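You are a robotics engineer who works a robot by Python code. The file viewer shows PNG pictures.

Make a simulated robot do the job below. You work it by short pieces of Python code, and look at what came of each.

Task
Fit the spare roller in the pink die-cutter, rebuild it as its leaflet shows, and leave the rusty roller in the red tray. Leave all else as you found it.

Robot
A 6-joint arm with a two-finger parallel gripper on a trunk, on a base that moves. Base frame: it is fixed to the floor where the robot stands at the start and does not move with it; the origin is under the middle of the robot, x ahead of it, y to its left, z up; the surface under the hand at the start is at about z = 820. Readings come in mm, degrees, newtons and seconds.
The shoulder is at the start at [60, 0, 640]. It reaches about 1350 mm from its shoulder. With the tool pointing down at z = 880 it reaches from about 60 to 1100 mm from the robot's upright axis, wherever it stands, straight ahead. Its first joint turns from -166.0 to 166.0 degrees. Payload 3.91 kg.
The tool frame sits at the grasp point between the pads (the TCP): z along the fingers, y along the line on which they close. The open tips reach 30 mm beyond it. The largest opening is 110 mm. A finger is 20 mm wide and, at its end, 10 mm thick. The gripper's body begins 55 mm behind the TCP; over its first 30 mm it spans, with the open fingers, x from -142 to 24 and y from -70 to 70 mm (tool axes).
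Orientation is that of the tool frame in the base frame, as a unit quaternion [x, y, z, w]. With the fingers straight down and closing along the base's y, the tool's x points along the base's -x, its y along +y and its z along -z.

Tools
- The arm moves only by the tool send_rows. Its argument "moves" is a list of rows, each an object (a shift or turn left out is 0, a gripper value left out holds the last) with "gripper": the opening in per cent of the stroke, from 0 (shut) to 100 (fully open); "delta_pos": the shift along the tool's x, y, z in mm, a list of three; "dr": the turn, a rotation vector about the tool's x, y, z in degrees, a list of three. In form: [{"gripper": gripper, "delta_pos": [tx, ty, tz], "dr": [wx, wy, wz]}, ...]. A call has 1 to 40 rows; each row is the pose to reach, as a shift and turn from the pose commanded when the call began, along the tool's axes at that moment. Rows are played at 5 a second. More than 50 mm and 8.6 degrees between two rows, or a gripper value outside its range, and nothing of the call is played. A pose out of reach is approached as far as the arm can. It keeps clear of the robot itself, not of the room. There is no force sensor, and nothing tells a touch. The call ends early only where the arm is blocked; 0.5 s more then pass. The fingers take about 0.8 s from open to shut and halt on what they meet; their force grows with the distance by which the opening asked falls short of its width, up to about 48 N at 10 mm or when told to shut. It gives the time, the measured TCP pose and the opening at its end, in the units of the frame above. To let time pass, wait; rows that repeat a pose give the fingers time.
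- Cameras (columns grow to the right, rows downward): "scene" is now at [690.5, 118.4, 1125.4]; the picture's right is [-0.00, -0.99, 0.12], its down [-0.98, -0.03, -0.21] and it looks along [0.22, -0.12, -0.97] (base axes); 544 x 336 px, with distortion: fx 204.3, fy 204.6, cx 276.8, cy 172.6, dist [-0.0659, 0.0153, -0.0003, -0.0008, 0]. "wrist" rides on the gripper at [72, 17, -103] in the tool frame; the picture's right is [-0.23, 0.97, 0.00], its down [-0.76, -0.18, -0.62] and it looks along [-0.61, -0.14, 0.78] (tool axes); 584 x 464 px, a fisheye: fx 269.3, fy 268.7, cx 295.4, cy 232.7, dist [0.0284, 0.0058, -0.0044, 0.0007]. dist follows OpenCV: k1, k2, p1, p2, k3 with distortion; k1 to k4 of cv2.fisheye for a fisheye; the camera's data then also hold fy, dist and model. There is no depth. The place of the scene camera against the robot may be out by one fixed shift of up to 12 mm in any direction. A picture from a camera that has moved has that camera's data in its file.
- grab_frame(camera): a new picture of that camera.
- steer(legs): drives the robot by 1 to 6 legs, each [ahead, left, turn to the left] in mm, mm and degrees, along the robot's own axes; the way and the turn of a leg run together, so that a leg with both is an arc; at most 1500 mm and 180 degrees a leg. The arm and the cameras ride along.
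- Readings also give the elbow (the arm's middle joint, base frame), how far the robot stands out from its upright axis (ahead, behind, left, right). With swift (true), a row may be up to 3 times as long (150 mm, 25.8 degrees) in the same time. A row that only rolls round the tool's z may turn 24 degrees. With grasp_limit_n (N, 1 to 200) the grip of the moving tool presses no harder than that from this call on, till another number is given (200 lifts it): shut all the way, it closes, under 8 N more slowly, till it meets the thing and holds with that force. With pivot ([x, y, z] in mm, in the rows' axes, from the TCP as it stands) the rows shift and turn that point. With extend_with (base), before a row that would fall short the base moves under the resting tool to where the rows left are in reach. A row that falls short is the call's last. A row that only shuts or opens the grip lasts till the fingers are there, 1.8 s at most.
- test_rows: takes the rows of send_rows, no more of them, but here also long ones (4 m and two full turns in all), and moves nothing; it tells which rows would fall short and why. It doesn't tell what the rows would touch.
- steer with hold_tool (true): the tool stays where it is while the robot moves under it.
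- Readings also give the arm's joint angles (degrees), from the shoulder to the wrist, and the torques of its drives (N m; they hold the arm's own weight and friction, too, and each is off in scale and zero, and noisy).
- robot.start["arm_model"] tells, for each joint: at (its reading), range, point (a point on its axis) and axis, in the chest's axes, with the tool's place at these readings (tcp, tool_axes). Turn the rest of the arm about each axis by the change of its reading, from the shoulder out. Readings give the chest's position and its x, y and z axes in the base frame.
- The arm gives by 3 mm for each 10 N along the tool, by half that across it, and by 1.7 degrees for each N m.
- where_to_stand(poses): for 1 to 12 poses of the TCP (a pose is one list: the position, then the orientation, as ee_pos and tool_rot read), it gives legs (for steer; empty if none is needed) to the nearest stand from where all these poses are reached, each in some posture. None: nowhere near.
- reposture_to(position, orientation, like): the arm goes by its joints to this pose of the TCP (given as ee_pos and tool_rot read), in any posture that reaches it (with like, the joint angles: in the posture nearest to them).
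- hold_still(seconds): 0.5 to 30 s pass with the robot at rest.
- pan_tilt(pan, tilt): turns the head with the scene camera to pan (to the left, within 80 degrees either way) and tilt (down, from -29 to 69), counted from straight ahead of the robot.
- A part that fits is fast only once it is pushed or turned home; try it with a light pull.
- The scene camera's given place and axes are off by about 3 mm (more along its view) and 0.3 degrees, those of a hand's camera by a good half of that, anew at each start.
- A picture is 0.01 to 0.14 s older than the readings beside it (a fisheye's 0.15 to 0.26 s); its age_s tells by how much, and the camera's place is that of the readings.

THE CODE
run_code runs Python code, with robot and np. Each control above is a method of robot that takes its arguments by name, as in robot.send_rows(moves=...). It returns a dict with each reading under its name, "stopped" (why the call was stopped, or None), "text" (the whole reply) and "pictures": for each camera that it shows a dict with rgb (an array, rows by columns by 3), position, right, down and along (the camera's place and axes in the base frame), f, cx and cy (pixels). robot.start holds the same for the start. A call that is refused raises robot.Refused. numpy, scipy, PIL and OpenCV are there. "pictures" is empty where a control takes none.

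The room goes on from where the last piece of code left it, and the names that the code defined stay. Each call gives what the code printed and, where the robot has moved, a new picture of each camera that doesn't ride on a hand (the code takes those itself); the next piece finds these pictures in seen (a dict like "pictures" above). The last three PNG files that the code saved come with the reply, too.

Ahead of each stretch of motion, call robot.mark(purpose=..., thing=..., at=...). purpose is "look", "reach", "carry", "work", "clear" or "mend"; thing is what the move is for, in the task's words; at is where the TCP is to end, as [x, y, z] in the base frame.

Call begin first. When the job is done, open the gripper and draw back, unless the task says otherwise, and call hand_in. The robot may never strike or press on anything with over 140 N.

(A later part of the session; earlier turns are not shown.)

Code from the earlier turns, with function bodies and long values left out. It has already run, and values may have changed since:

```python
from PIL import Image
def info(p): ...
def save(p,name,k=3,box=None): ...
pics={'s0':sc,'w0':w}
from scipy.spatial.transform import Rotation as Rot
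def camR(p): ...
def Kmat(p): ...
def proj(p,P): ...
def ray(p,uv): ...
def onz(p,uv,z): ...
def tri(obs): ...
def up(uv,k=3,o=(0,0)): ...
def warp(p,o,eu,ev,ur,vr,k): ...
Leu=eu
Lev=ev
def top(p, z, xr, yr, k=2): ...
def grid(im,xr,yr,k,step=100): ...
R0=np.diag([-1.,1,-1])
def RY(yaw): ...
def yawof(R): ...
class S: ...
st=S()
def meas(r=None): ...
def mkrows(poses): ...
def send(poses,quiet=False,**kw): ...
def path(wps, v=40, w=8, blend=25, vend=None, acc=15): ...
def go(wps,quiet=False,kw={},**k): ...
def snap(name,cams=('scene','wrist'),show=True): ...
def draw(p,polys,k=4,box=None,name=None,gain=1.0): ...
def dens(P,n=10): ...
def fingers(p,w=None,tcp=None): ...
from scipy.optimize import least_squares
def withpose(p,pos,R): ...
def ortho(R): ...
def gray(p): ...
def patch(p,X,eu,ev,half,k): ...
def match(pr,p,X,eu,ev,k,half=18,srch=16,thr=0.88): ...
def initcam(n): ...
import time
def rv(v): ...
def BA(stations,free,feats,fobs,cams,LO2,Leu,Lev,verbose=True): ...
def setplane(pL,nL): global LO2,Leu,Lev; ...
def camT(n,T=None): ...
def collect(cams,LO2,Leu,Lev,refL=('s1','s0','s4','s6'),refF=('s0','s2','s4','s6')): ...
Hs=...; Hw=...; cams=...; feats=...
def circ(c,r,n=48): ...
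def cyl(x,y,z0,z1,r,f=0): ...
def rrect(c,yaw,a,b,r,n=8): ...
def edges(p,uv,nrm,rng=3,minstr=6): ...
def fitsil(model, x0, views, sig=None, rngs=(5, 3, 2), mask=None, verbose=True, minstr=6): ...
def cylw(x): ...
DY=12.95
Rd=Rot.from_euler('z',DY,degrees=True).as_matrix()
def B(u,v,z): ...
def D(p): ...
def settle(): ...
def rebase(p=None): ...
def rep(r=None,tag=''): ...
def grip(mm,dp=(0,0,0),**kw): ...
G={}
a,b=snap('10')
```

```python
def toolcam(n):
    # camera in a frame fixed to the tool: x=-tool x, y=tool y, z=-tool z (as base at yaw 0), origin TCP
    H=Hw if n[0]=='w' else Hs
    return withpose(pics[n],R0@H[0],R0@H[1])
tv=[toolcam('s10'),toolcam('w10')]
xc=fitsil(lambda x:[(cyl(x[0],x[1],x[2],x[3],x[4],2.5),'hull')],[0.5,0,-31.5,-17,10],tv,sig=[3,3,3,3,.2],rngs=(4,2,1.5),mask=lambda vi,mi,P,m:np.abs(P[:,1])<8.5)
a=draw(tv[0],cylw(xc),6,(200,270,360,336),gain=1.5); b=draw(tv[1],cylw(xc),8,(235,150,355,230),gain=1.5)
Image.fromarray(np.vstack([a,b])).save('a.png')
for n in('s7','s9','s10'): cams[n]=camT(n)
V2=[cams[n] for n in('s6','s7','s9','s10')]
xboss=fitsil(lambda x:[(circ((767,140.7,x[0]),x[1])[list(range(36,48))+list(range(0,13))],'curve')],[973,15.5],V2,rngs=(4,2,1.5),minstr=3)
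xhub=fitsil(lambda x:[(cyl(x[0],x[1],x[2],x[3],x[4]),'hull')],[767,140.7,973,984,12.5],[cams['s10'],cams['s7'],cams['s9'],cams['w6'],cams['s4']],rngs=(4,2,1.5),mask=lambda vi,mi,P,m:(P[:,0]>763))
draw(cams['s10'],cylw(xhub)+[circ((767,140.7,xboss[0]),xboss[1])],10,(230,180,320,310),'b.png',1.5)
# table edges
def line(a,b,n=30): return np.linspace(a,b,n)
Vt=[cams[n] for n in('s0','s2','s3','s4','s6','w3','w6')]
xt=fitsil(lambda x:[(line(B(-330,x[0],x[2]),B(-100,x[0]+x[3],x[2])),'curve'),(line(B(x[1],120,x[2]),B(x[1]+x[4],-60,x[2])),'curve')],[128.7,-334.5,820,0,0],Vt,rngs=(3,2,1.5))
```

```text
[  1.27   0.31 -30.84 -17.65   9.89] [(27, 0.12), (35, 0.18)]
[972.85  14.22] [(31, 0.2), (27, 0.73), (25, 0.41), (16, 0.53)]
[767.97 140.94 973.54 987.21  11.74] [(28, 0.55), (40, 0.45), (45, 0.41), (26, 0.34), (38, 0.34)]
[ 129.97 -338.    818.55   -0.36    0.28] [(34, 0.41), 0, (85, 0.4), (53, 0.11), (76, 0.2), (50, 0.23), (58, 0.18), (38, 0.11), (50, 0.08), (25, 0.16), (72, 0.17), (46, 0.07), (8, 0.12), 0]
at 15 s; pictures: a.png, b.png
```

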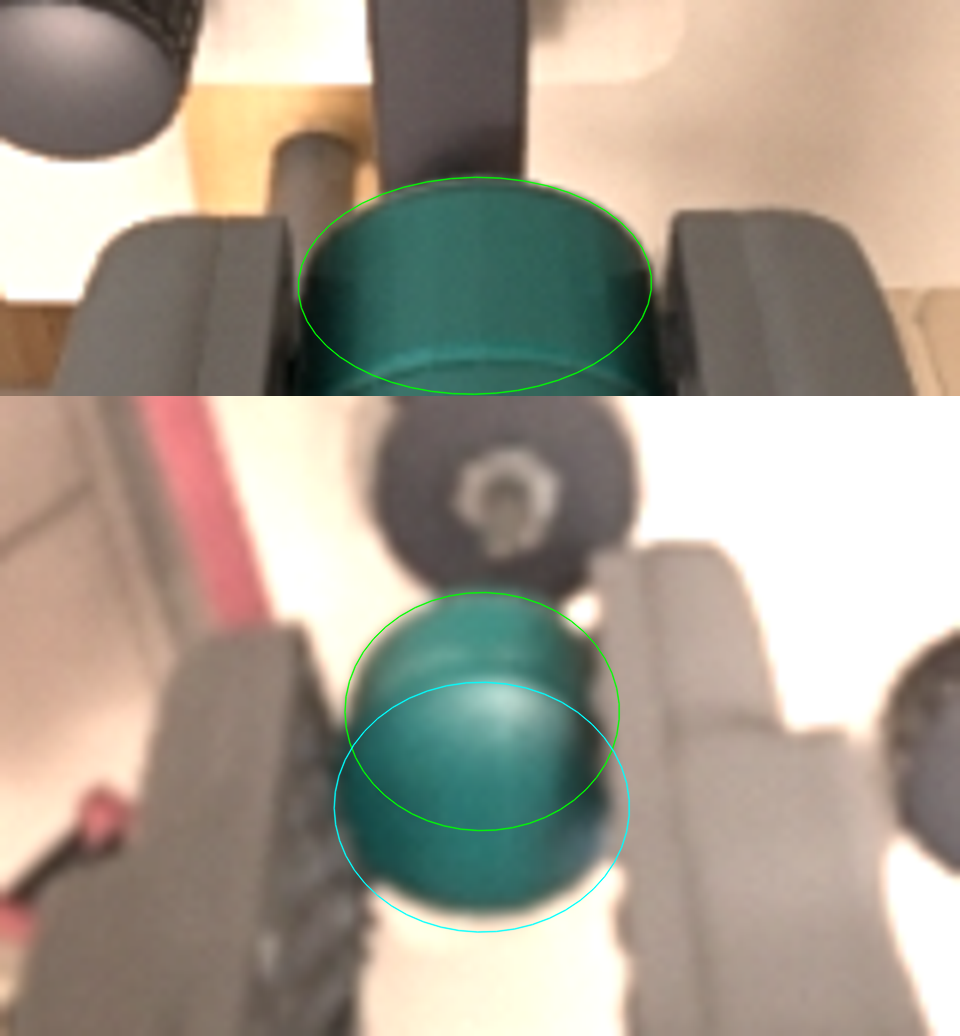

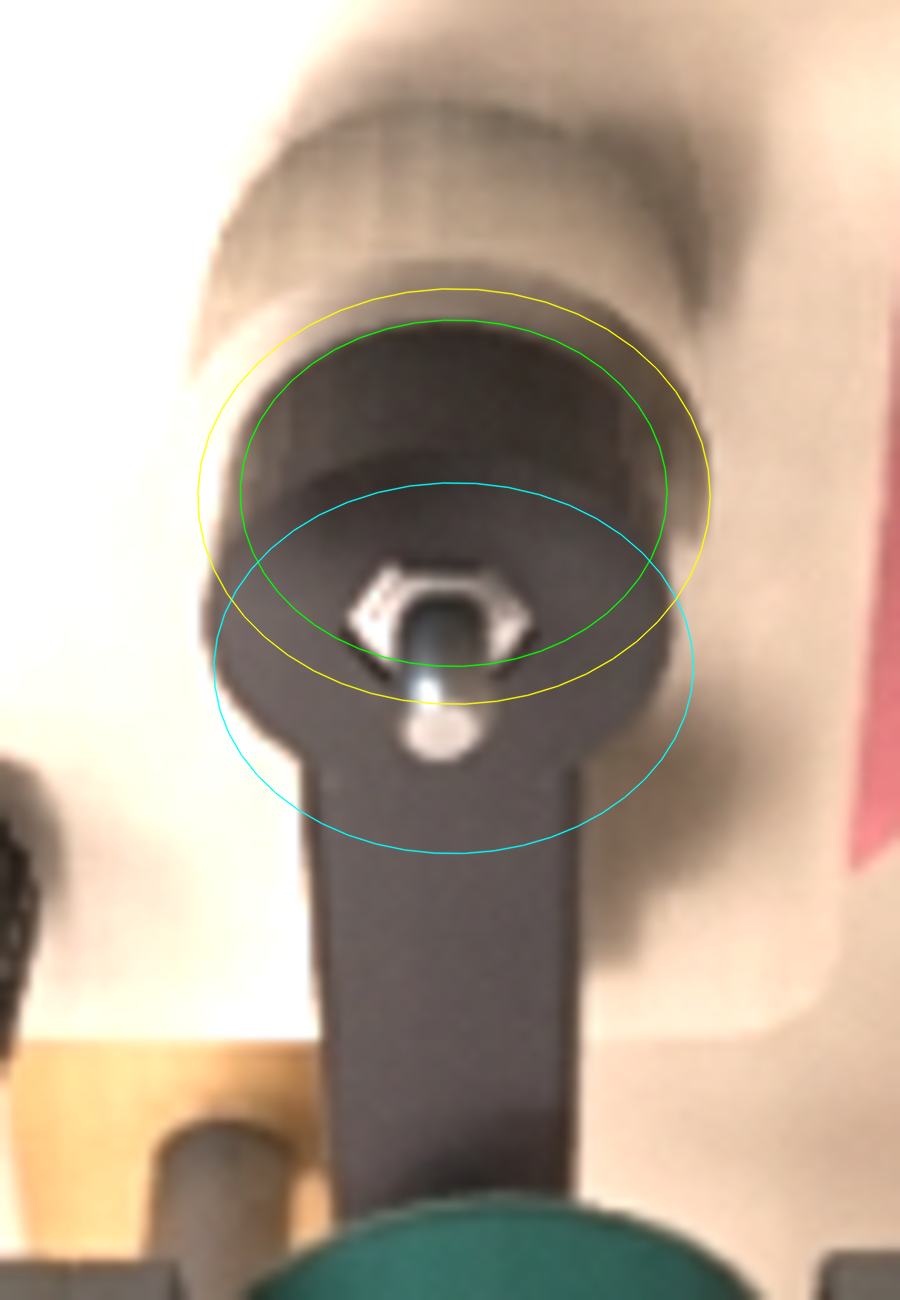

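```python
rebase(st.p+st.off+Rd@np.array([-0.8,-0.6,0.8]))   # work from the mid-band of the arm's play
SP={'cap':(-262,-232)}
robot.mark(purpose="carry", thing="cap", at=B(-262,-232,851).tolist())
go([(B(-10,-45,1072),DY,None),(B(-258,-85,1030),DY,None),(B(-262,-232,910),DY,None),(B(-262,-232,860),DY,None)],v=45,blend=45,vend=12)
a,b=snap('11',show=False)
go([(B(-262,-232,849.5),DY,None)],v=4,acc=4)
a,b=snap('12')
```

```text
t 19.1 uvz [-264.1 -234.5  862.8] err [-2.1 -2.5  2.8] pure [-2.9 -3.1  3.6] yaw 12.7 rerr [-0.11 -0.01 -0.21] open 18.9 q [14.5, -5.6, 0.0, 118.0, -0.2, 67.5, -27.1] tq [-1.43, -17.8, -0.84, -20.28, 0.04, -0.13, -0.08] 
 t 20.0 uvz [-261.7 -231.3  850.7] err [0.3 0.7 1.2] pure [-0.5  0.1  2. ] yaw 12.7 rerr [-0.11 -0.01 -0.21] open 18.9 q [14.2, -5.2, 0.0, 118.8, -0.2, 66.2, -26.8] tq [-2.16, -18.02, -0.05, -19.85, 0.13, -0.16, -0.05]
at 20 s; pictures: scene, s.png, w.png
```

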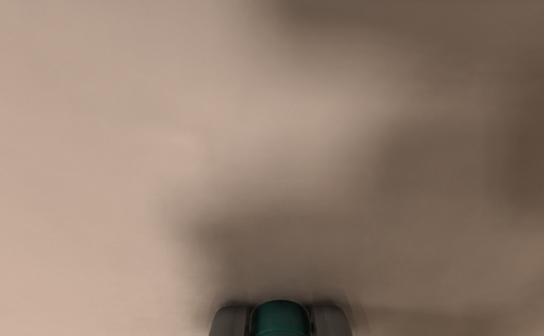

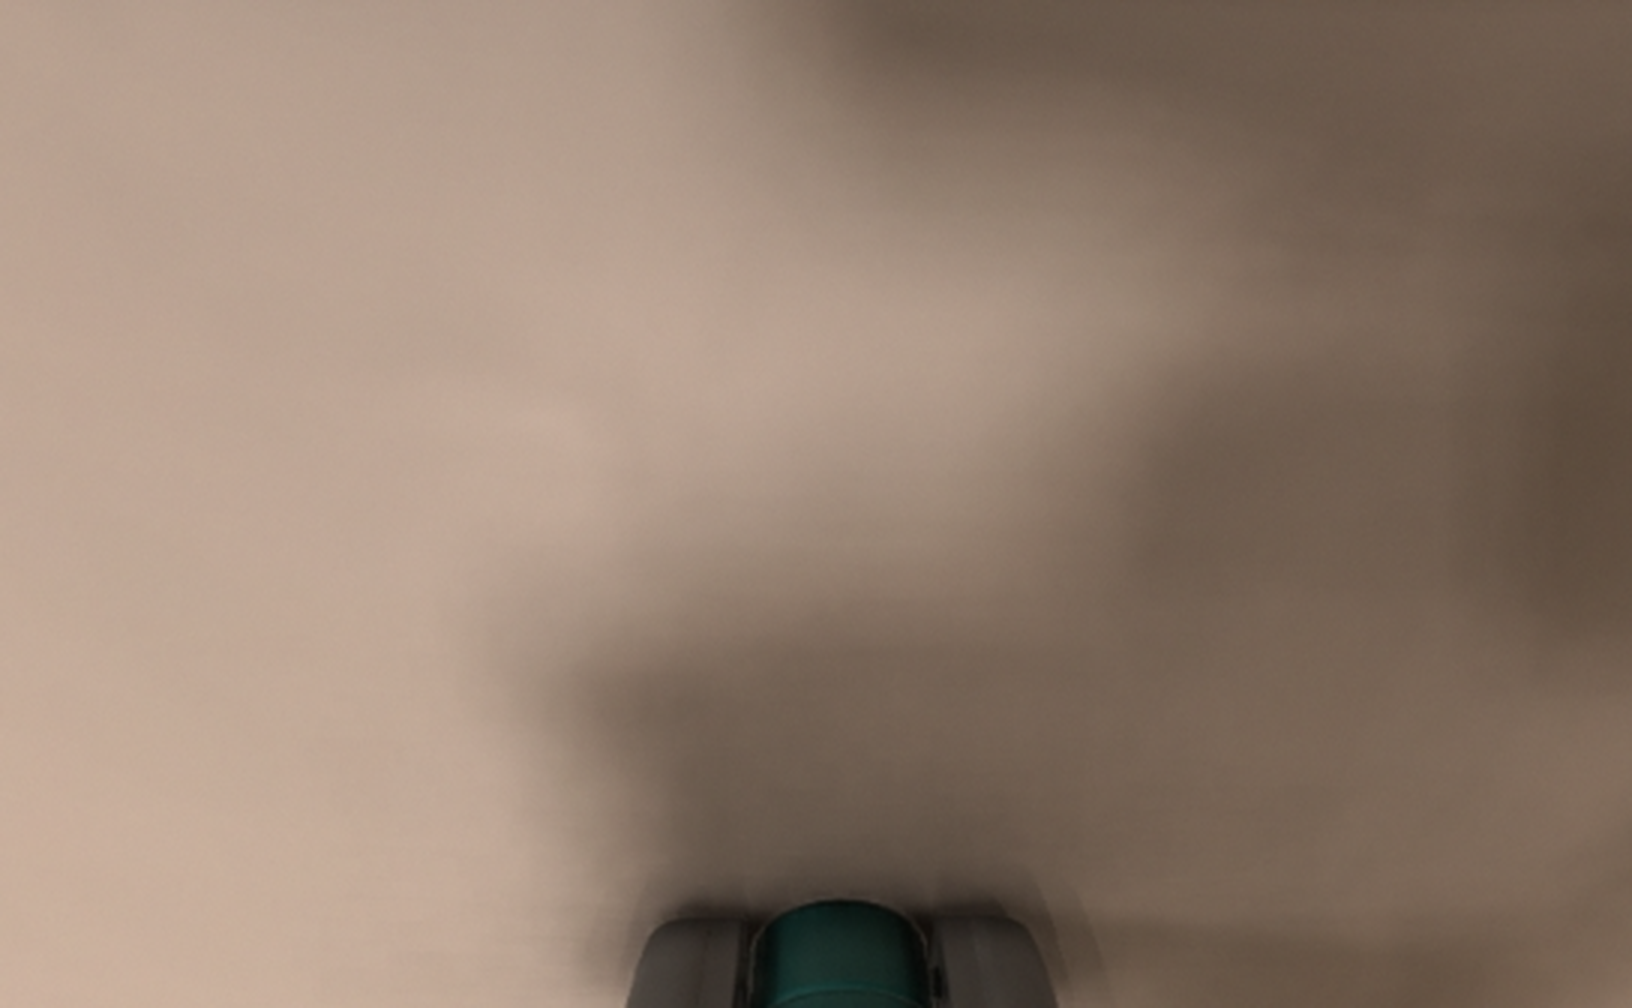

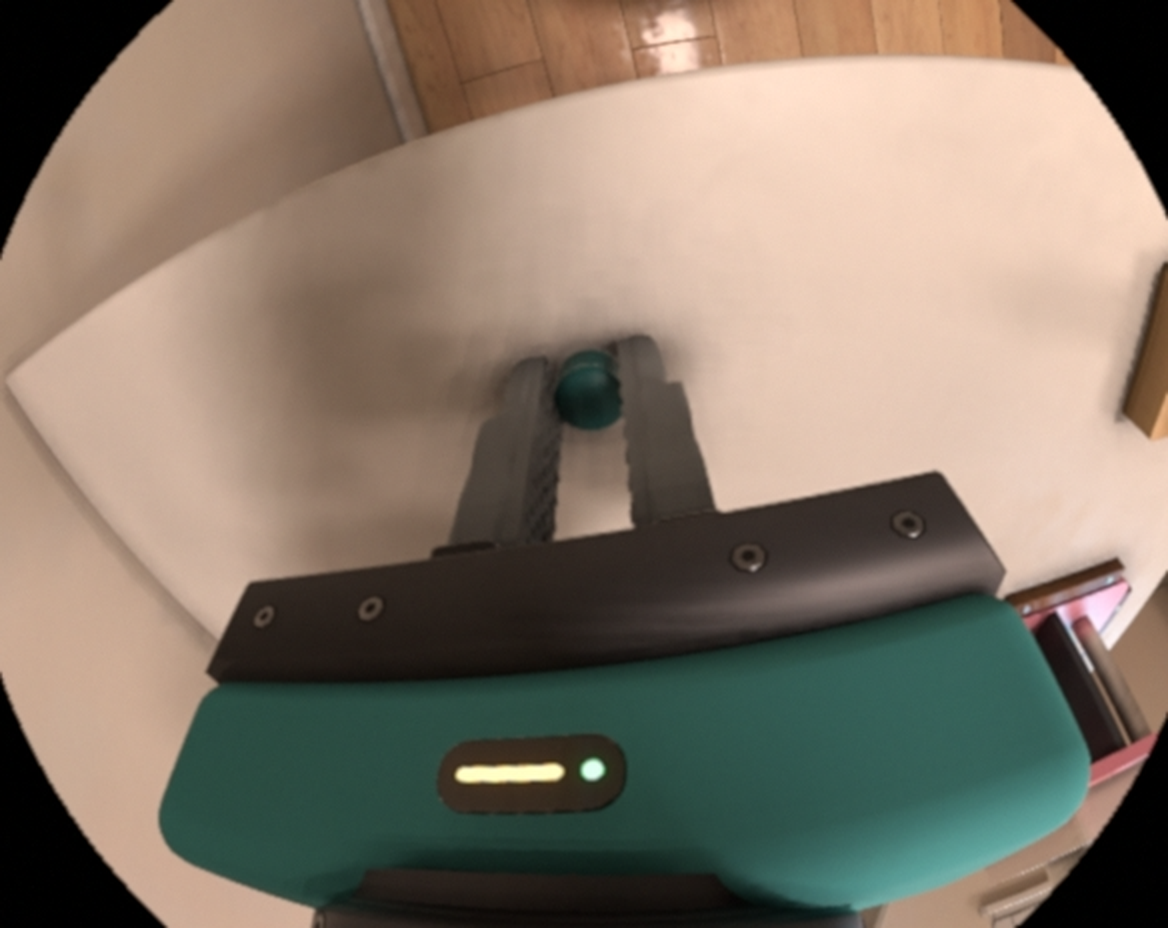

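```python
go([(st.p+np.array([0,0,-1.5]),None,None)],v=4,acc=4)
P={}; P['cap']=meas()
robot.mark(purpose="clear", thing="cap", at=B(-262,-232,900).tolist())
grip(36)
a,b=snap('13',show=False); save(a,'s.png',4,(150,200,400,336))
```

```text
t 20.4 uvz [-262.  -231.5  850.6] err [0.1 0.5 2.6] pure [-0.7 -0.1  3.4] yaw 12.7 rerr [-0.23 -0.03 -0.21] open 18.9 q [14.2, -5.2, 0.0, 118.9, -0.1, 66.1, -27.0] tq [-0.91, -15.28, -0.4, -16.9, -0.37, 0.33, 0.01] 
 t 21.0 uvz [-263.7 -232.9  851. ] err [-1.7 -0.9  3. ] pure [-2.5 -1.5  3.8] yaw 12.7 rerr [ 0.21  0.14 -0.21] open 35.7 q [14.4, -5.2, 0.0, 118.9, 0.2, 66.2, -27.2] tq [-1.53, -15.7, -0.34, -17.44, -0.2, -0.29, 0.04]
at 21 s; pictures: scene, s.png
```

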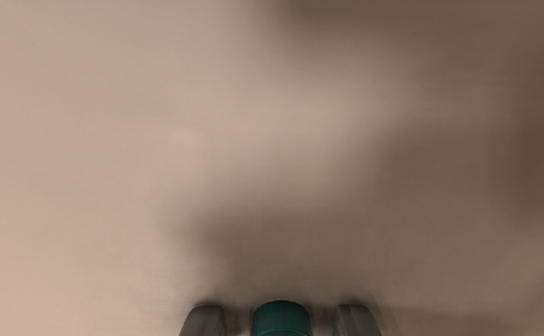

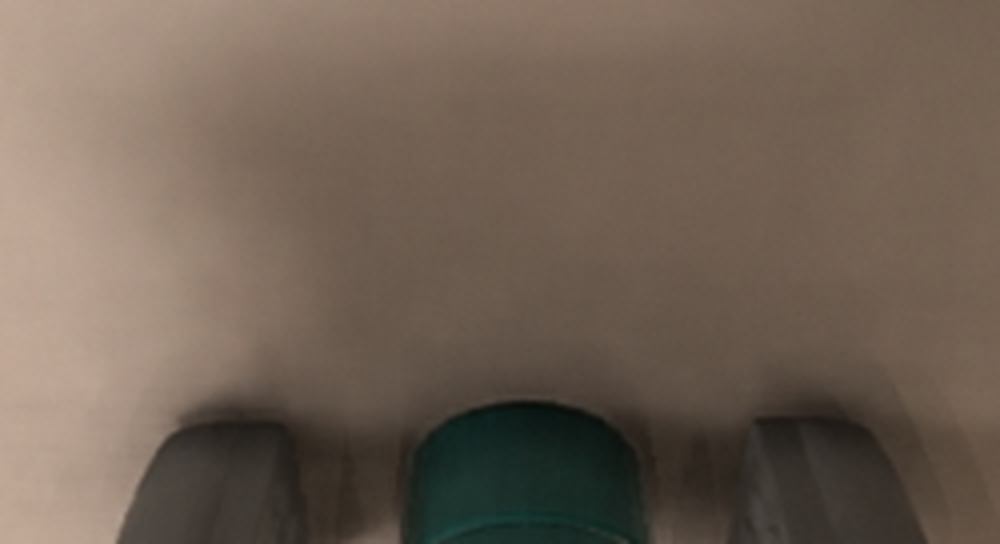

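```python
TZ=820.6
robot.mark(purpose="reach", thing="crank", at=B(-24,-17.7,1004).tolist())
go([(B(-262,-232,910),DY,36),(B(-258,-90,1045),DY,36),(B(-90,-30,1068),DY,34),(B(-24,-17.7,1062),DY,32),(B(-24,-17.7,1030),DY,30)],v=45,blend=40,vend=10)
settle(); rep()
a,b=snap('14')
```

```text
t 25.1 uvz [ -23.9  -15.2 1032.2] err [0.1 2.5 2.2] pure [-0.7  1.9  3. ] yaw 12.9 rerr [ 0.09  0.24 -0.09] open 29.8 q [-11.4, 9.6, 0.0, 82.7, 0.2, 87.7, -1.4] tq [-1.53, -33.46, -0.05, -21.2, -0.1, -0.07, -0.04] 
 t 25.6 uvz [ -24.2  -16.4 1032.9] err [-0.2  1.3  2.9] pure [-1.   0.7  3.7] yaw 12.9 rerr [ 0.09  0.24 -0.09] open 29.8 q [-11.3, 9.5, 0.0, 82.8, 0.2, 87.6, -1.5] tq [-1.16, -33.2, -0.08, -20.65, -0.12, -0.1, 0.0]
at 26 s; pictures: scene, s.png, w.png
```

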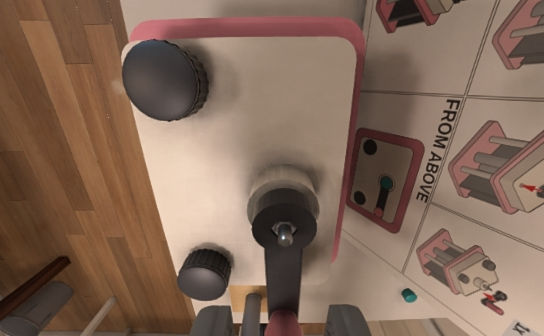

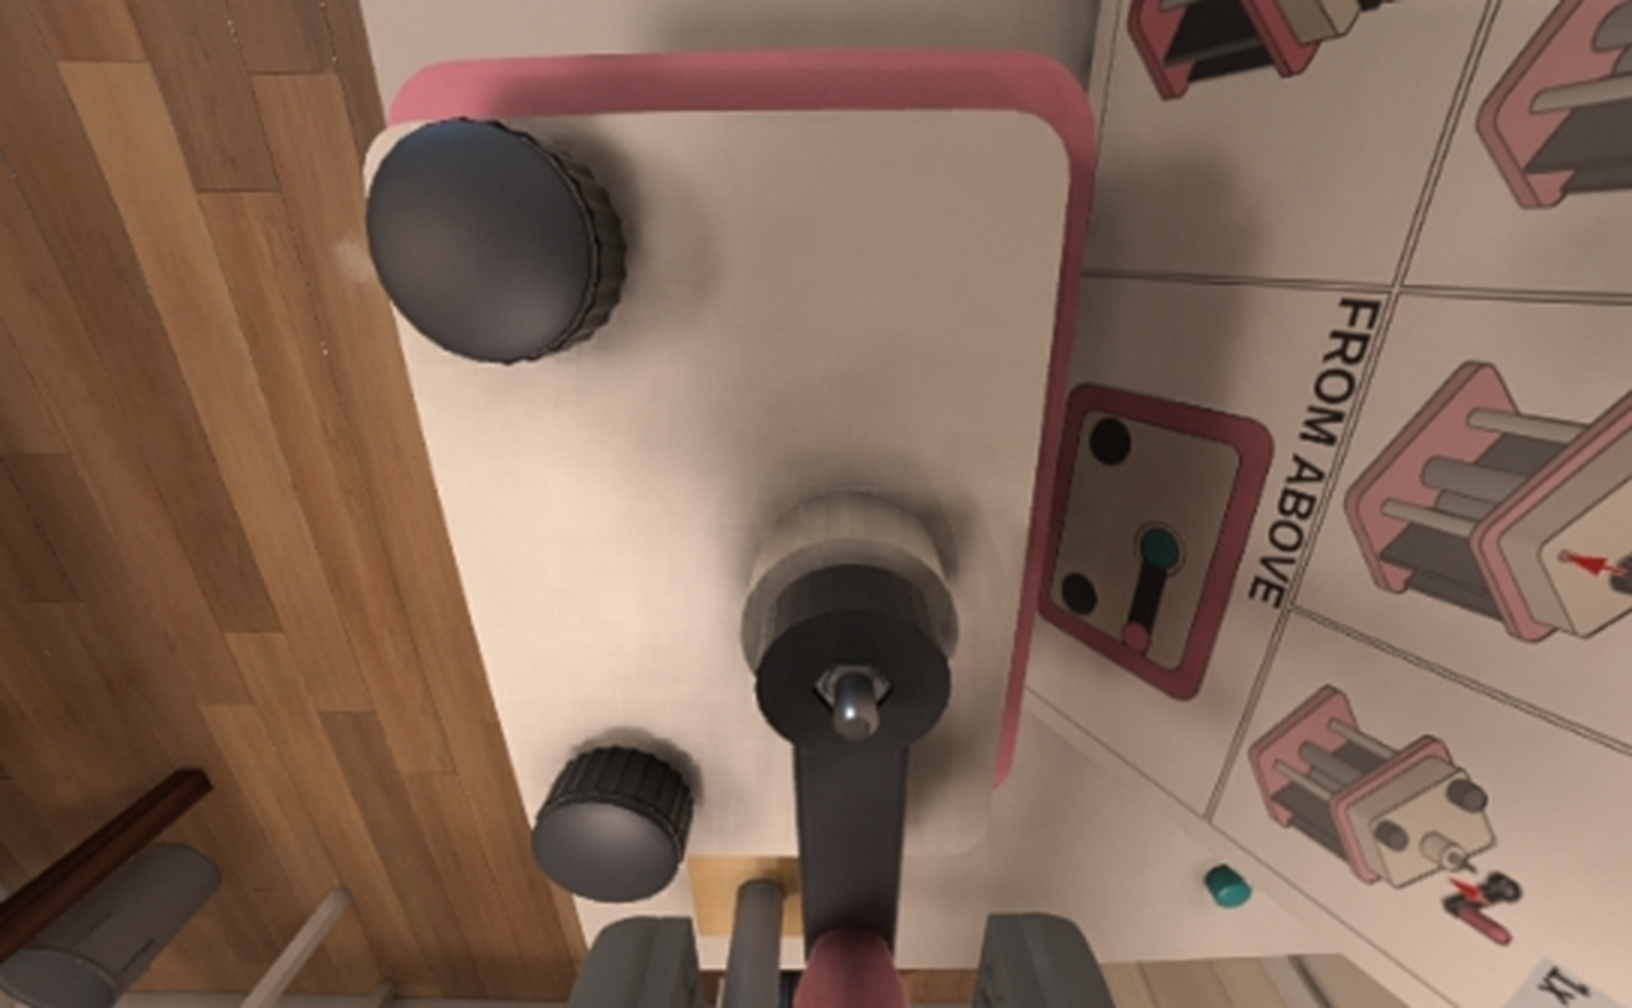

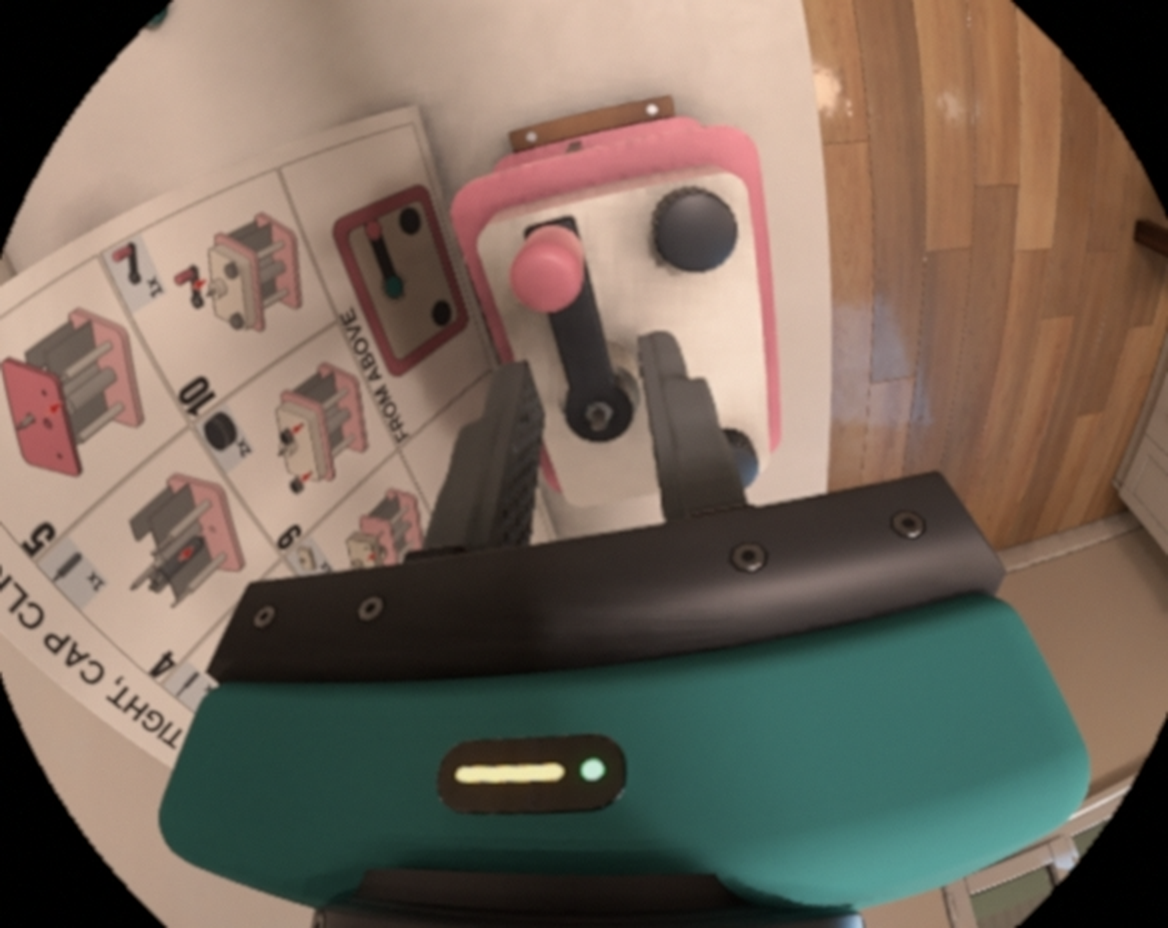

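```python
REF=[]
for f in feats:
    if len(f['o'])>=3:
        n0=next(iter(f['o']))
        if f['kind']=='L': REF.append((cams[n0],f['X'],Leu,Lev,1.5,8))
        else: REF.append((cams[n0],f['X'],np.eye(3)[0],np.eye(3)[1],.25,4))
print(len(REF))
def locate(k,use='sw',verbose=True):
    t0,Rr=pics[use[0]+k]['tcp']; t,R=t0,Rr
    for it in range(2):
        obs={}
        for c in use:
            cam=camT(c+k,(t,R)); o=[]
            for pr,X,eu,ev,kk,sr in REF:
                m=match(pr,cam,X,eu,ev,kk,srch=sr if it==0 else 4)
                if m is not None: o.append(np.r_[X,m])
            if o: obs[c]=np.array(o)
        def res(x,parts=False):
            Tt=(t0+x[:3],rv(x[3:])@Rr)
            e={c:proj(camT(c+k,Tt),o[:,:3])-o[:,3:] for c,o in obs.items()}
            if parts: return e
            e=np.concatenate([v.ravel() for v in e.values()]+[np.zeros(0)])/.3; e=np.sign(e)*np.sqrt(2*np.log1p(e*e/2))
            return np.r_[.6*e,x[:3]/.7,x[3:]/.12]
        x=least_squares(res,np.zeros(6)).x; t,R=t0+x[:3],rv(x[3:])@Rr
    if verbose: print('locate',k,D(t),'d',(Rd.T@x[:3]).round(2),x[3:].round(2),{c:(len(v),round(float(np.median(np.linalg.norm(v,axis=1))),2)) for c,v in res(x,True).items()})
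    for c in use: cams[c+k]=camT(c+k,(t,R))
    return t,R
t0=time.time()
for k,u in [('14','sw'),('14','w'),('14','s'),('10','s'),('9','s'),('7','s'),('8','s'),('14','sw')]: locate(k,u)
print(time.time()-t0)
def arc(c,r,a0,a1,n=30):
    a=np.radians(np.linspace(a0,a1,n)+DY); return np.array(c,float)+r*np.stack([np.cos(a),np.sin(a),0*a],1)
def crankm(x):
    u,v,z0,z1,r,w,dv,ue=x
    return [(arc(B(u,v,z1),r,-135,135),'curve'),(arc(B(u,v,z0),r,-60,60),'curve'),(line(B(u-12,v+w,z1),B(u-45,v+w+dv,z1)),'curve'),(line(B(u-12,v-w,z1),B(u-45,v-w+dv,z1)),'curve')]
Vc=[cams[n] for n in('s14','w14','s10')]
xk=fitsil(crankm,[0,-17.9,973,984,12.3,7.8,0.3,-66],Vc,rngs=(3,2,1.5),minstr=3,mask=lambda vi,mi,P,m:np.full(len(P),not(vi==1 and mi==1)))
pol=[m[0] for m in crankm(xk)]
a=draw(cams['s14'],pol,7,(230,150,340,320),gain=1.6); b=draw(cams['w14'],pol,10,(245,105,330,224),gain=1.8)
Image.fromarray(np.hstack([a,b])).save('a.png')
```

```text
252
locate 14 [ -24.53  -15.56 1033.4 ] d [-0.33  0.89  0.5 ] [ 0.07 -0.09 -0.03] {'s': (112, 0.33), 'w': (163, 0.22)}
locate 14 [ -24.29  -15.81 1033.11] d [-0.08  0.63  0.21] [ 0.11 -0.08 -0.06] {'w': (163, 0.17)}
locate 14 [ -25.1   -16.4  1032.91] d [-0.9   0.05  0.01] [ 0.1  -0.08 -0.05] {'s': (112, 0.14)}
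locate 10 [  -1.12  -20.15 1053.24] d [-1.89 -0.73  0.24] [-0.08 -0.06  0.02] {'s': (160, 0.1)}
locate 9 [  -0.77  -19.19 1016.15] d [-0.25 -0.89  0.35] [-0.13 -0.08  0.03] {'s': (105, 0.12)}
locate 7 [   1.05  -14.96 1015.1 ] d [-0.4  -1.65  1.3 ] [ 0.1  -0.03 -0.06] {'s': (99, 0.14)}
locate 8 [  -1.13  -21.47 1016.41] d [-0.65 -0.18 -0.39] [ 0.06 -0.02 -0.07] {'s': (107, 0.13)}
locate 14 [ -24.53  -15.56 1033.4 ] d [-0.33  0.89  0.5 ] [ 0.07 -0.09 -0.03] {'s': (112, 0.33), 'w': (163, 0.22)}
6.473082542419434
[ -0.01 -17.35 974.74 984.61  11.91   7.48   0.33 -66.  ] [(43, 0.23), (31, 0.2), (27, 0.41), (26, 0.33), (35, 0.29), 0, (24, 0.11), (21, 0.43), (19, 0.89), (21, 0.66), (3, 0.57), (7, 1.08)]
at 26 s; pictures: a.png
```

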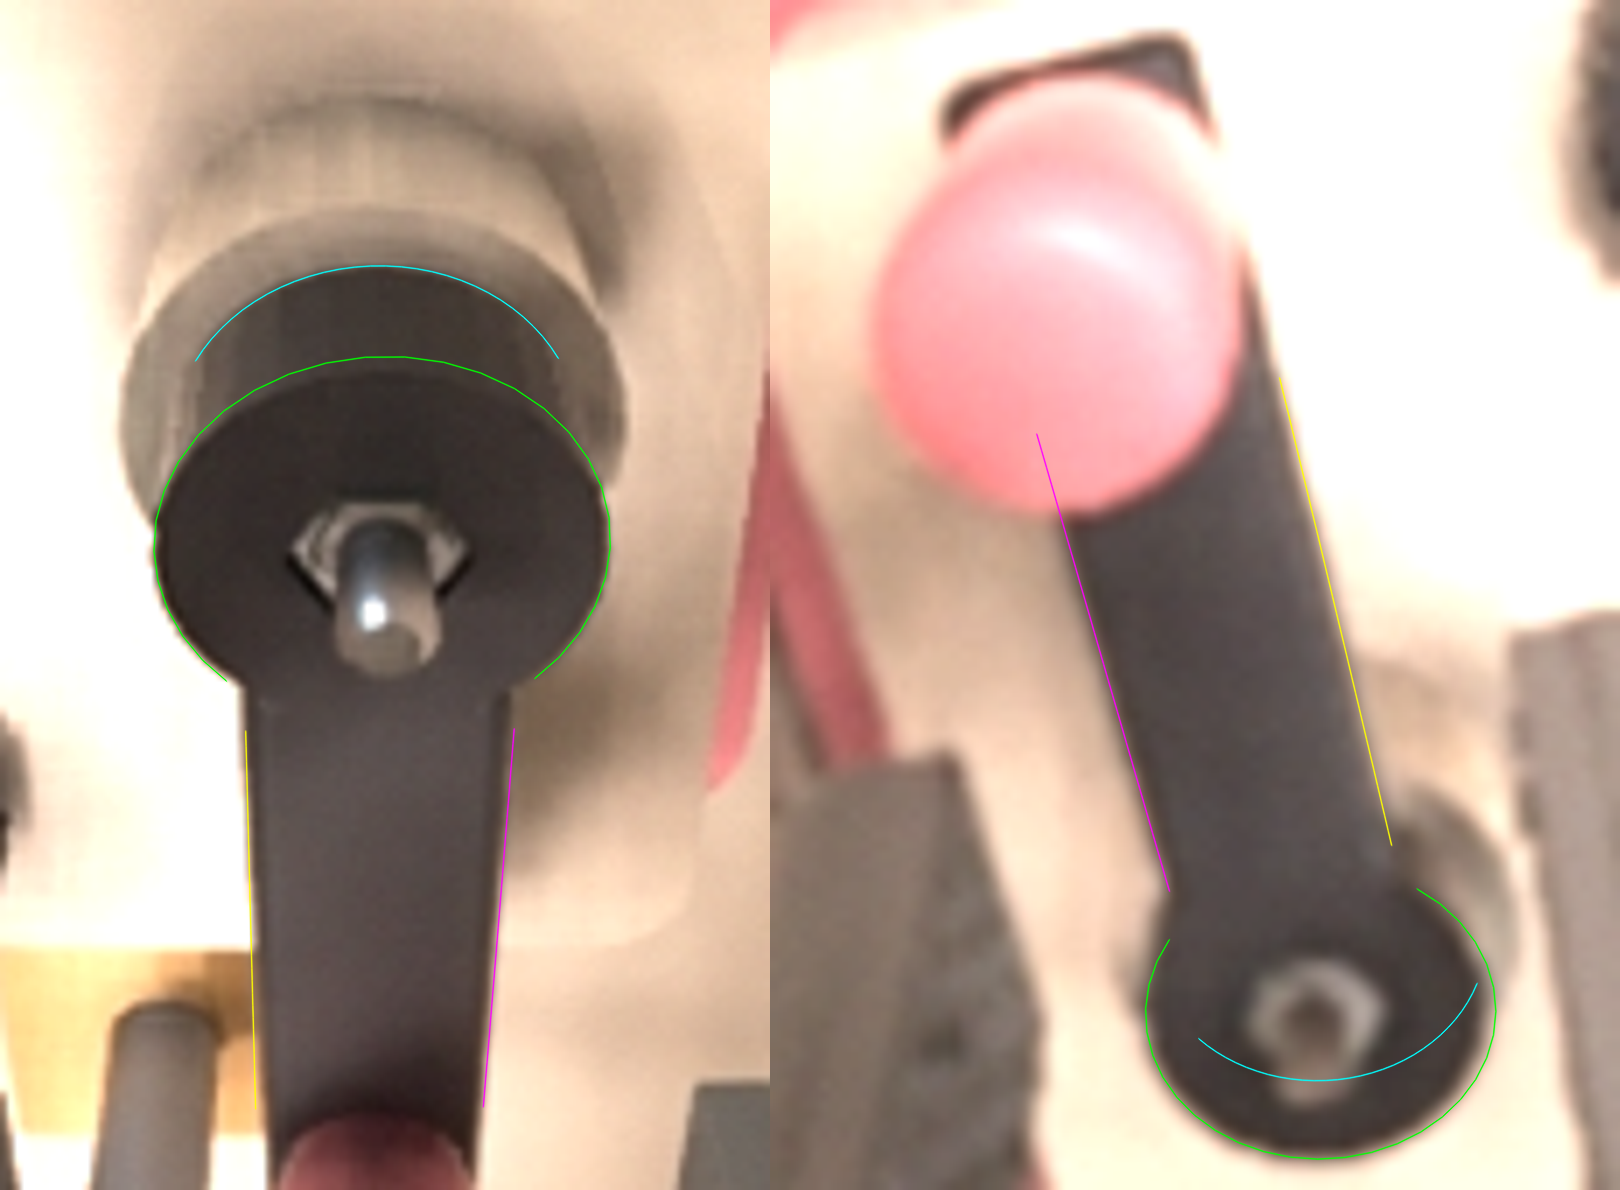

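```python
for i in range(3): settle(); rep()
```

```text
t 26.1 uvz [ -24.2  -16.4 1032.8] err [-0.2  1.3  2.8] pure [-1.   0.7  3.6] yaw 12.9 rerr [ 0.09  0.24 -0.09] open 29.8 q [-11.3, 9.5, 0.0, 82.8, 0.2, 87.6, -1.5] tq [-1.6, -33.57, 0.11, -21.37, -0.13, -0.05, -0.01] 
 t 26.6 uvz [ -24.2  -16.4 1032.8] err [-0.2  1.3  2.8] pure [-1.   0.7  3.6] yaw 12.9 rerr [ 0.09  0.24 -0.09] open 29.8 q [-11.3, 9.5, 0.0, 82.8, 0.2, 87.6, -1.5] tq [-1.6, -33.38, 0.14, -20.49, -0.12, -0.15, -0.03] 
 t 27.1 uvz [ -24.2  -16.4 1032.8] err [-0.2  1.4  2.8] pure [-1.   0.8  3.6] yaw 12.9 rerr [ 0.09  0.24 -0.09] open 29.8 q [-11.3, 9.5, 0.0, 82.8, 0.2, 87.6, -1.5] tq [-1.52, -33.32, -0.14, -21.13, -0.1, -0.07, 0.05]
at 27 s; pictures: scene
```

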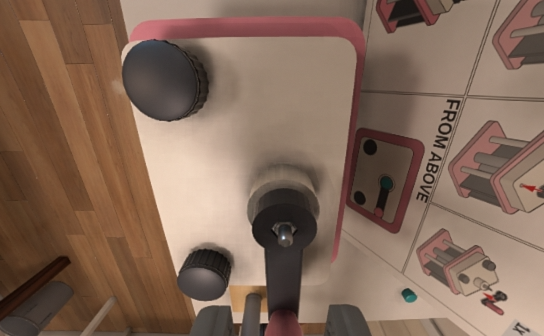

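```python
snap('15',show=False); locate('15')
rebase(st.p+Rd@np.array([-0.6,0.0,2.0]))
go([(B(-24,-17.3,1005.5),DY,26)],v=10,acc=5,vend=4)
send([(st.p,st.R,0)])
G['crank']=meas()
a,b=snap('16',show=False); save(a,'s.png',4,(150,150,400,336)); save(b,'w.png',4,(200,80,400,280))
```

```text
locate 15 [ -25.1   -16.32 1032.88] d [-0.92  0.02  0.08] [ 0.1  -0.09 -0.05] {'s': (112, 0.14), 'w': (163, 0.18)}
 t 28.8 uvz [ -24.   -17.3 1003.6] err [ 0.  -0.  -1.9] pure [-1.4 -0.6  0.9] yaw 12.7 rerr [ 0.24 -0.09 -0.21] open 25.9 q [-11.2, 9.5, 0.0, 85.8, 0.1, 84.5, -1.6] tq [-1.3, -33.68, -0.18, -21.8, -0.13, 0.08, 0.0] 
 t 29.3 uvz [ -24.   -17.  1004.1] err [-0.   0.3 -1.4] pure [-1.4 -0.3  1.4] yaw 12.7 rerr [ 0.11  0.01 -0.21] open 14.5 q [-11.2, 9.5, 0.0, 85.7, 0.1, 84.6, -1.6] tq [-1.39, -33.43, -0.15, -22.09, -0.1, -0.08, 0.0]
at 29 s; pictures: scene, s.png, w.png
```

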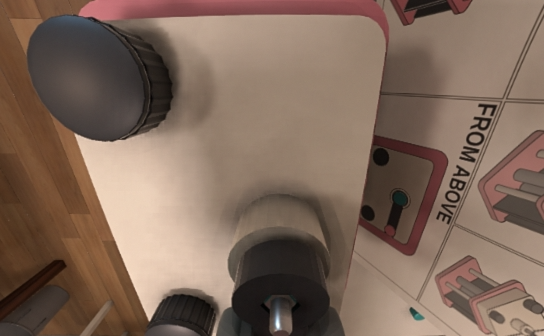

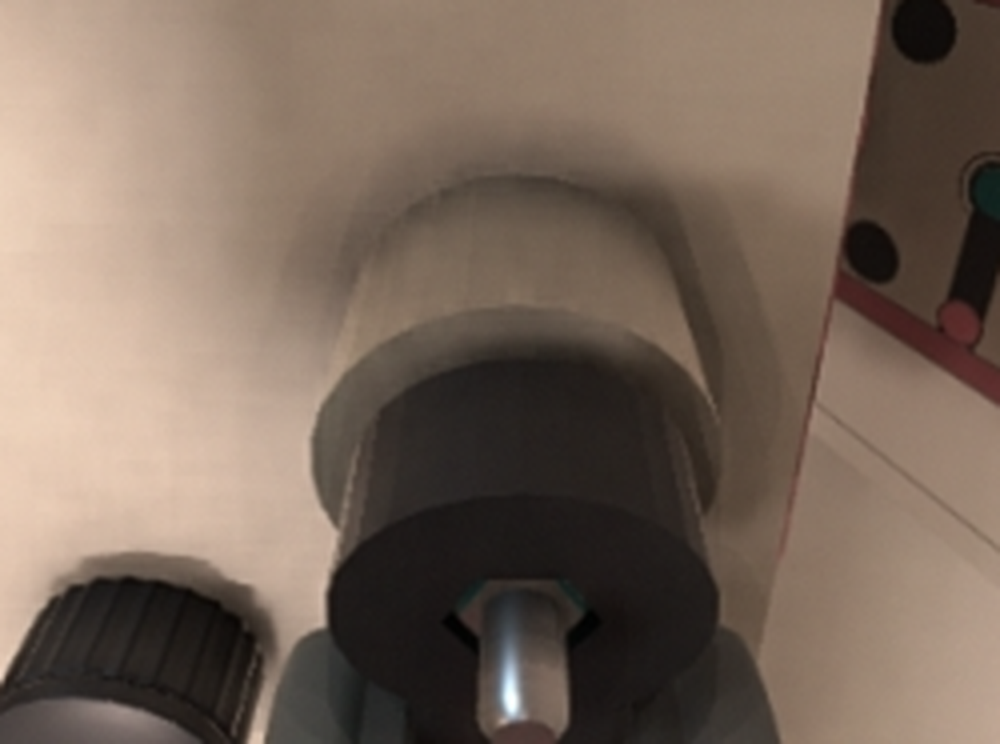

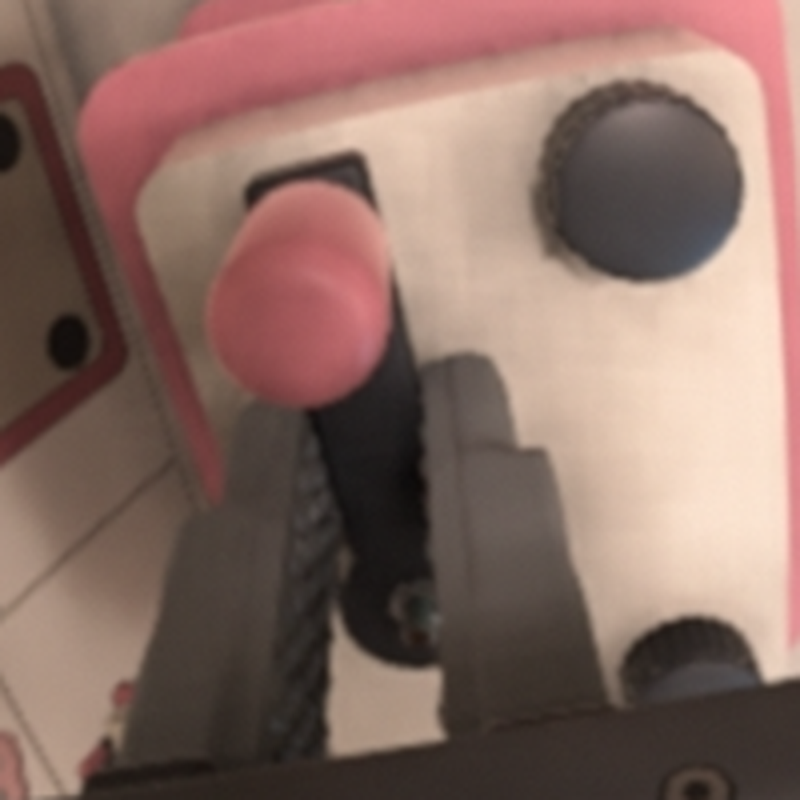

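```python
locate('16','s')
robot.mark(purpose="work", thing="crank", at=B(-24,-17.3,1045).tolist())
go([(st.p+np.array([0,0,40]),None,None)],v=10,acc=4,vend=8)
a,b=snap('17')
```

```text
locate 16 [ -24.17  -18.29 1005.23] d [-0.15 -1.29  1.13] [0.   0.03 0.02] {'s': (58, 0.19)}
 t 30.7 uvz [ -23.2  -19.  1045.2] err [ 0.7 -1.7 -0.3] pure [-0.7 -2.3  2.5] yaw 12.7 rerr [ 0.13 -0.1  -0.21] open 14.5 q [-11.1, 9.6, 0.0, 81.4, 0.1, 88.8, -1.6] tq [-2.02, -33.07, -0.36, -21.42, -0.13, 0.03, 0.05]
at 31 s; pictures: scene, s.png, w.png
```

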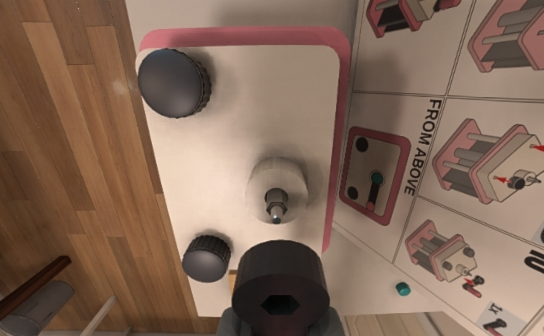

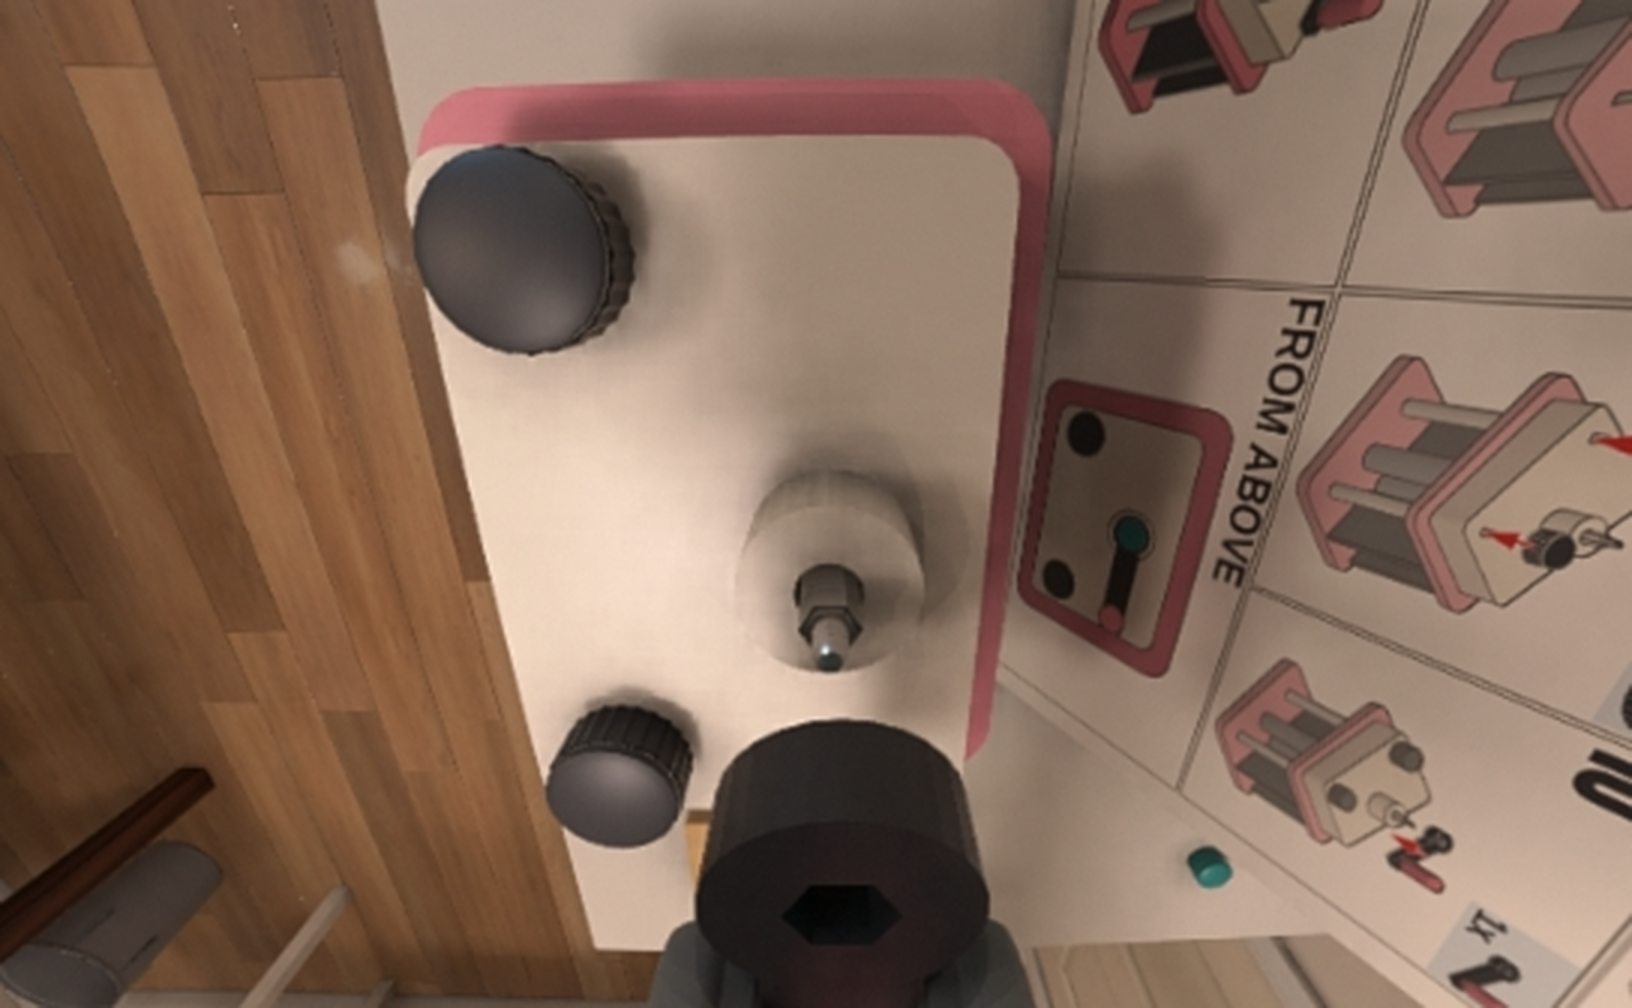

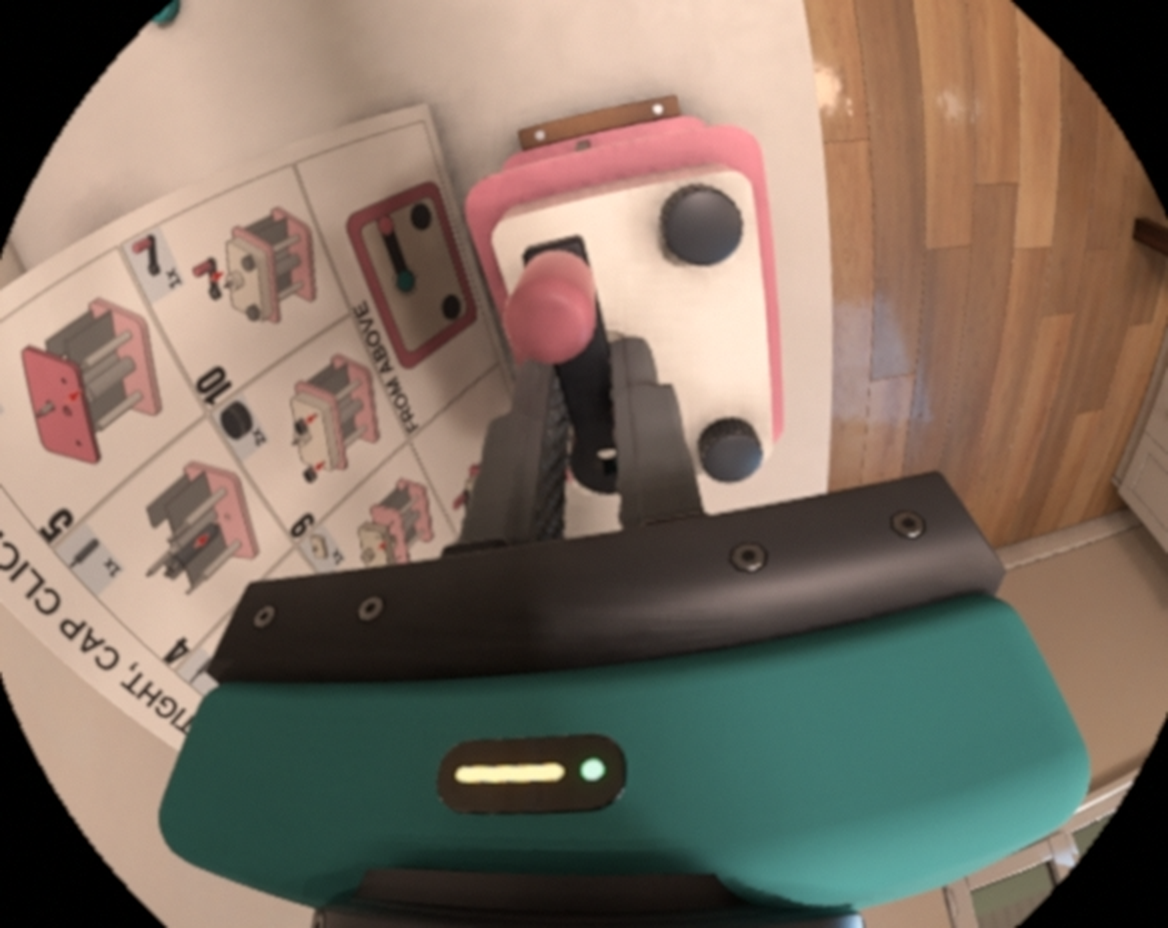

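```python
def carry_out(u,v,z,yaw=None,z0=None,hov=45,last=9):
    yaw=DY if yaw is None else yaw
    here=D(st.p); z0=z0 or max(here[2],1030)
    mid=B(min(u+6,-258),-82,max(z+100,z0-25))
    go([(B(here[0]-25,here[1]-20,z0+6),yaw,None),(mid,yaw,None),(B(u,v,z+hov+10),yaw,None),(B(u,v,z+last),yaw,None)],v=45,blend=45,vend=10)
def setdown(z,press=1.2):
    # finish the last millimetres from the measured height
    p,_=meas(); go([(st.p+np.array([0,0,z-press-p[2]]),None,None)],v=4,acc=4)
robot.mark(purpose="carry", thing="crank", at=B(-278,-283,851).tolist())
carry_out(-278,-283,851)
setdown(851,0.5)
P['crank']=meas()
robot.mark(purpose="clear", thing="crank", at=B(-278,-283,930).tolist())
grip(30)
go([(st.p+np.array([0,0,75]),None,36)],v=35,acc=12)
a,b=snap('18')
```

```text
t 35.0 uvz [-276.3 -282.6  858.4] err [ 1.7  0.4 -1.6] pure [ 0.3 -0.2  1.2] yaw 12.7 rerr [ 0.24 -0.09 -0.21] open 14.4 q [19.9, -4.2, 0.0, 117.0, 0.2, 67.2, -32.8] tq [-1.74, -19.08, -0.39, -21.13, -0.07, -0.11, 0.01] 
 t 35.7 uvz [-277.8 -282.4  851. ] err [ 0.3  0.6 -1.1] pure [-1.1  0.   1.7] yaw 12.7 rerr [-0.06  0.57 -0.21] open 14.5 q [19.9, -3.9, 0.0, 117.4, -0.1, 66.9, -32.7] tq [-0.71, -14.75, -0.5, -15.59, -0.16, -0.04, 0.05] 
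 t 36.3 uvz [-278.6 -282.2  850.7] err [-0.6  0.8 -1.4] pure [-2.   0.2  1.4] yaw 12.9 rerr [-0.01  0.11 -0.09] open 29.9 q [20.0, -4.0, 0.0, 117.7, 0.0, 66.3, -32.8] tq [-1.02, -17.45, -0.09, -18.11, 0.13, 0.12, -0.01] 
 t 38.1 uvz [-277.2 -283.6  922.9] err [ 0.8 -0.6 -4.2] pure [-0.6 -1.2 -1.4] yaw 12.9 rerr [ 0.1   0.13 -0.09] open 35.6 q [20.0, -5.9, 0.0, 111.7, 0.1, 74.2, -32.9] tq [-1.71, -17.73, -0.41, -21.42, -0.07, -0.03, 0.02]
at 38 s; pictures: scene, s.png, w.png
```

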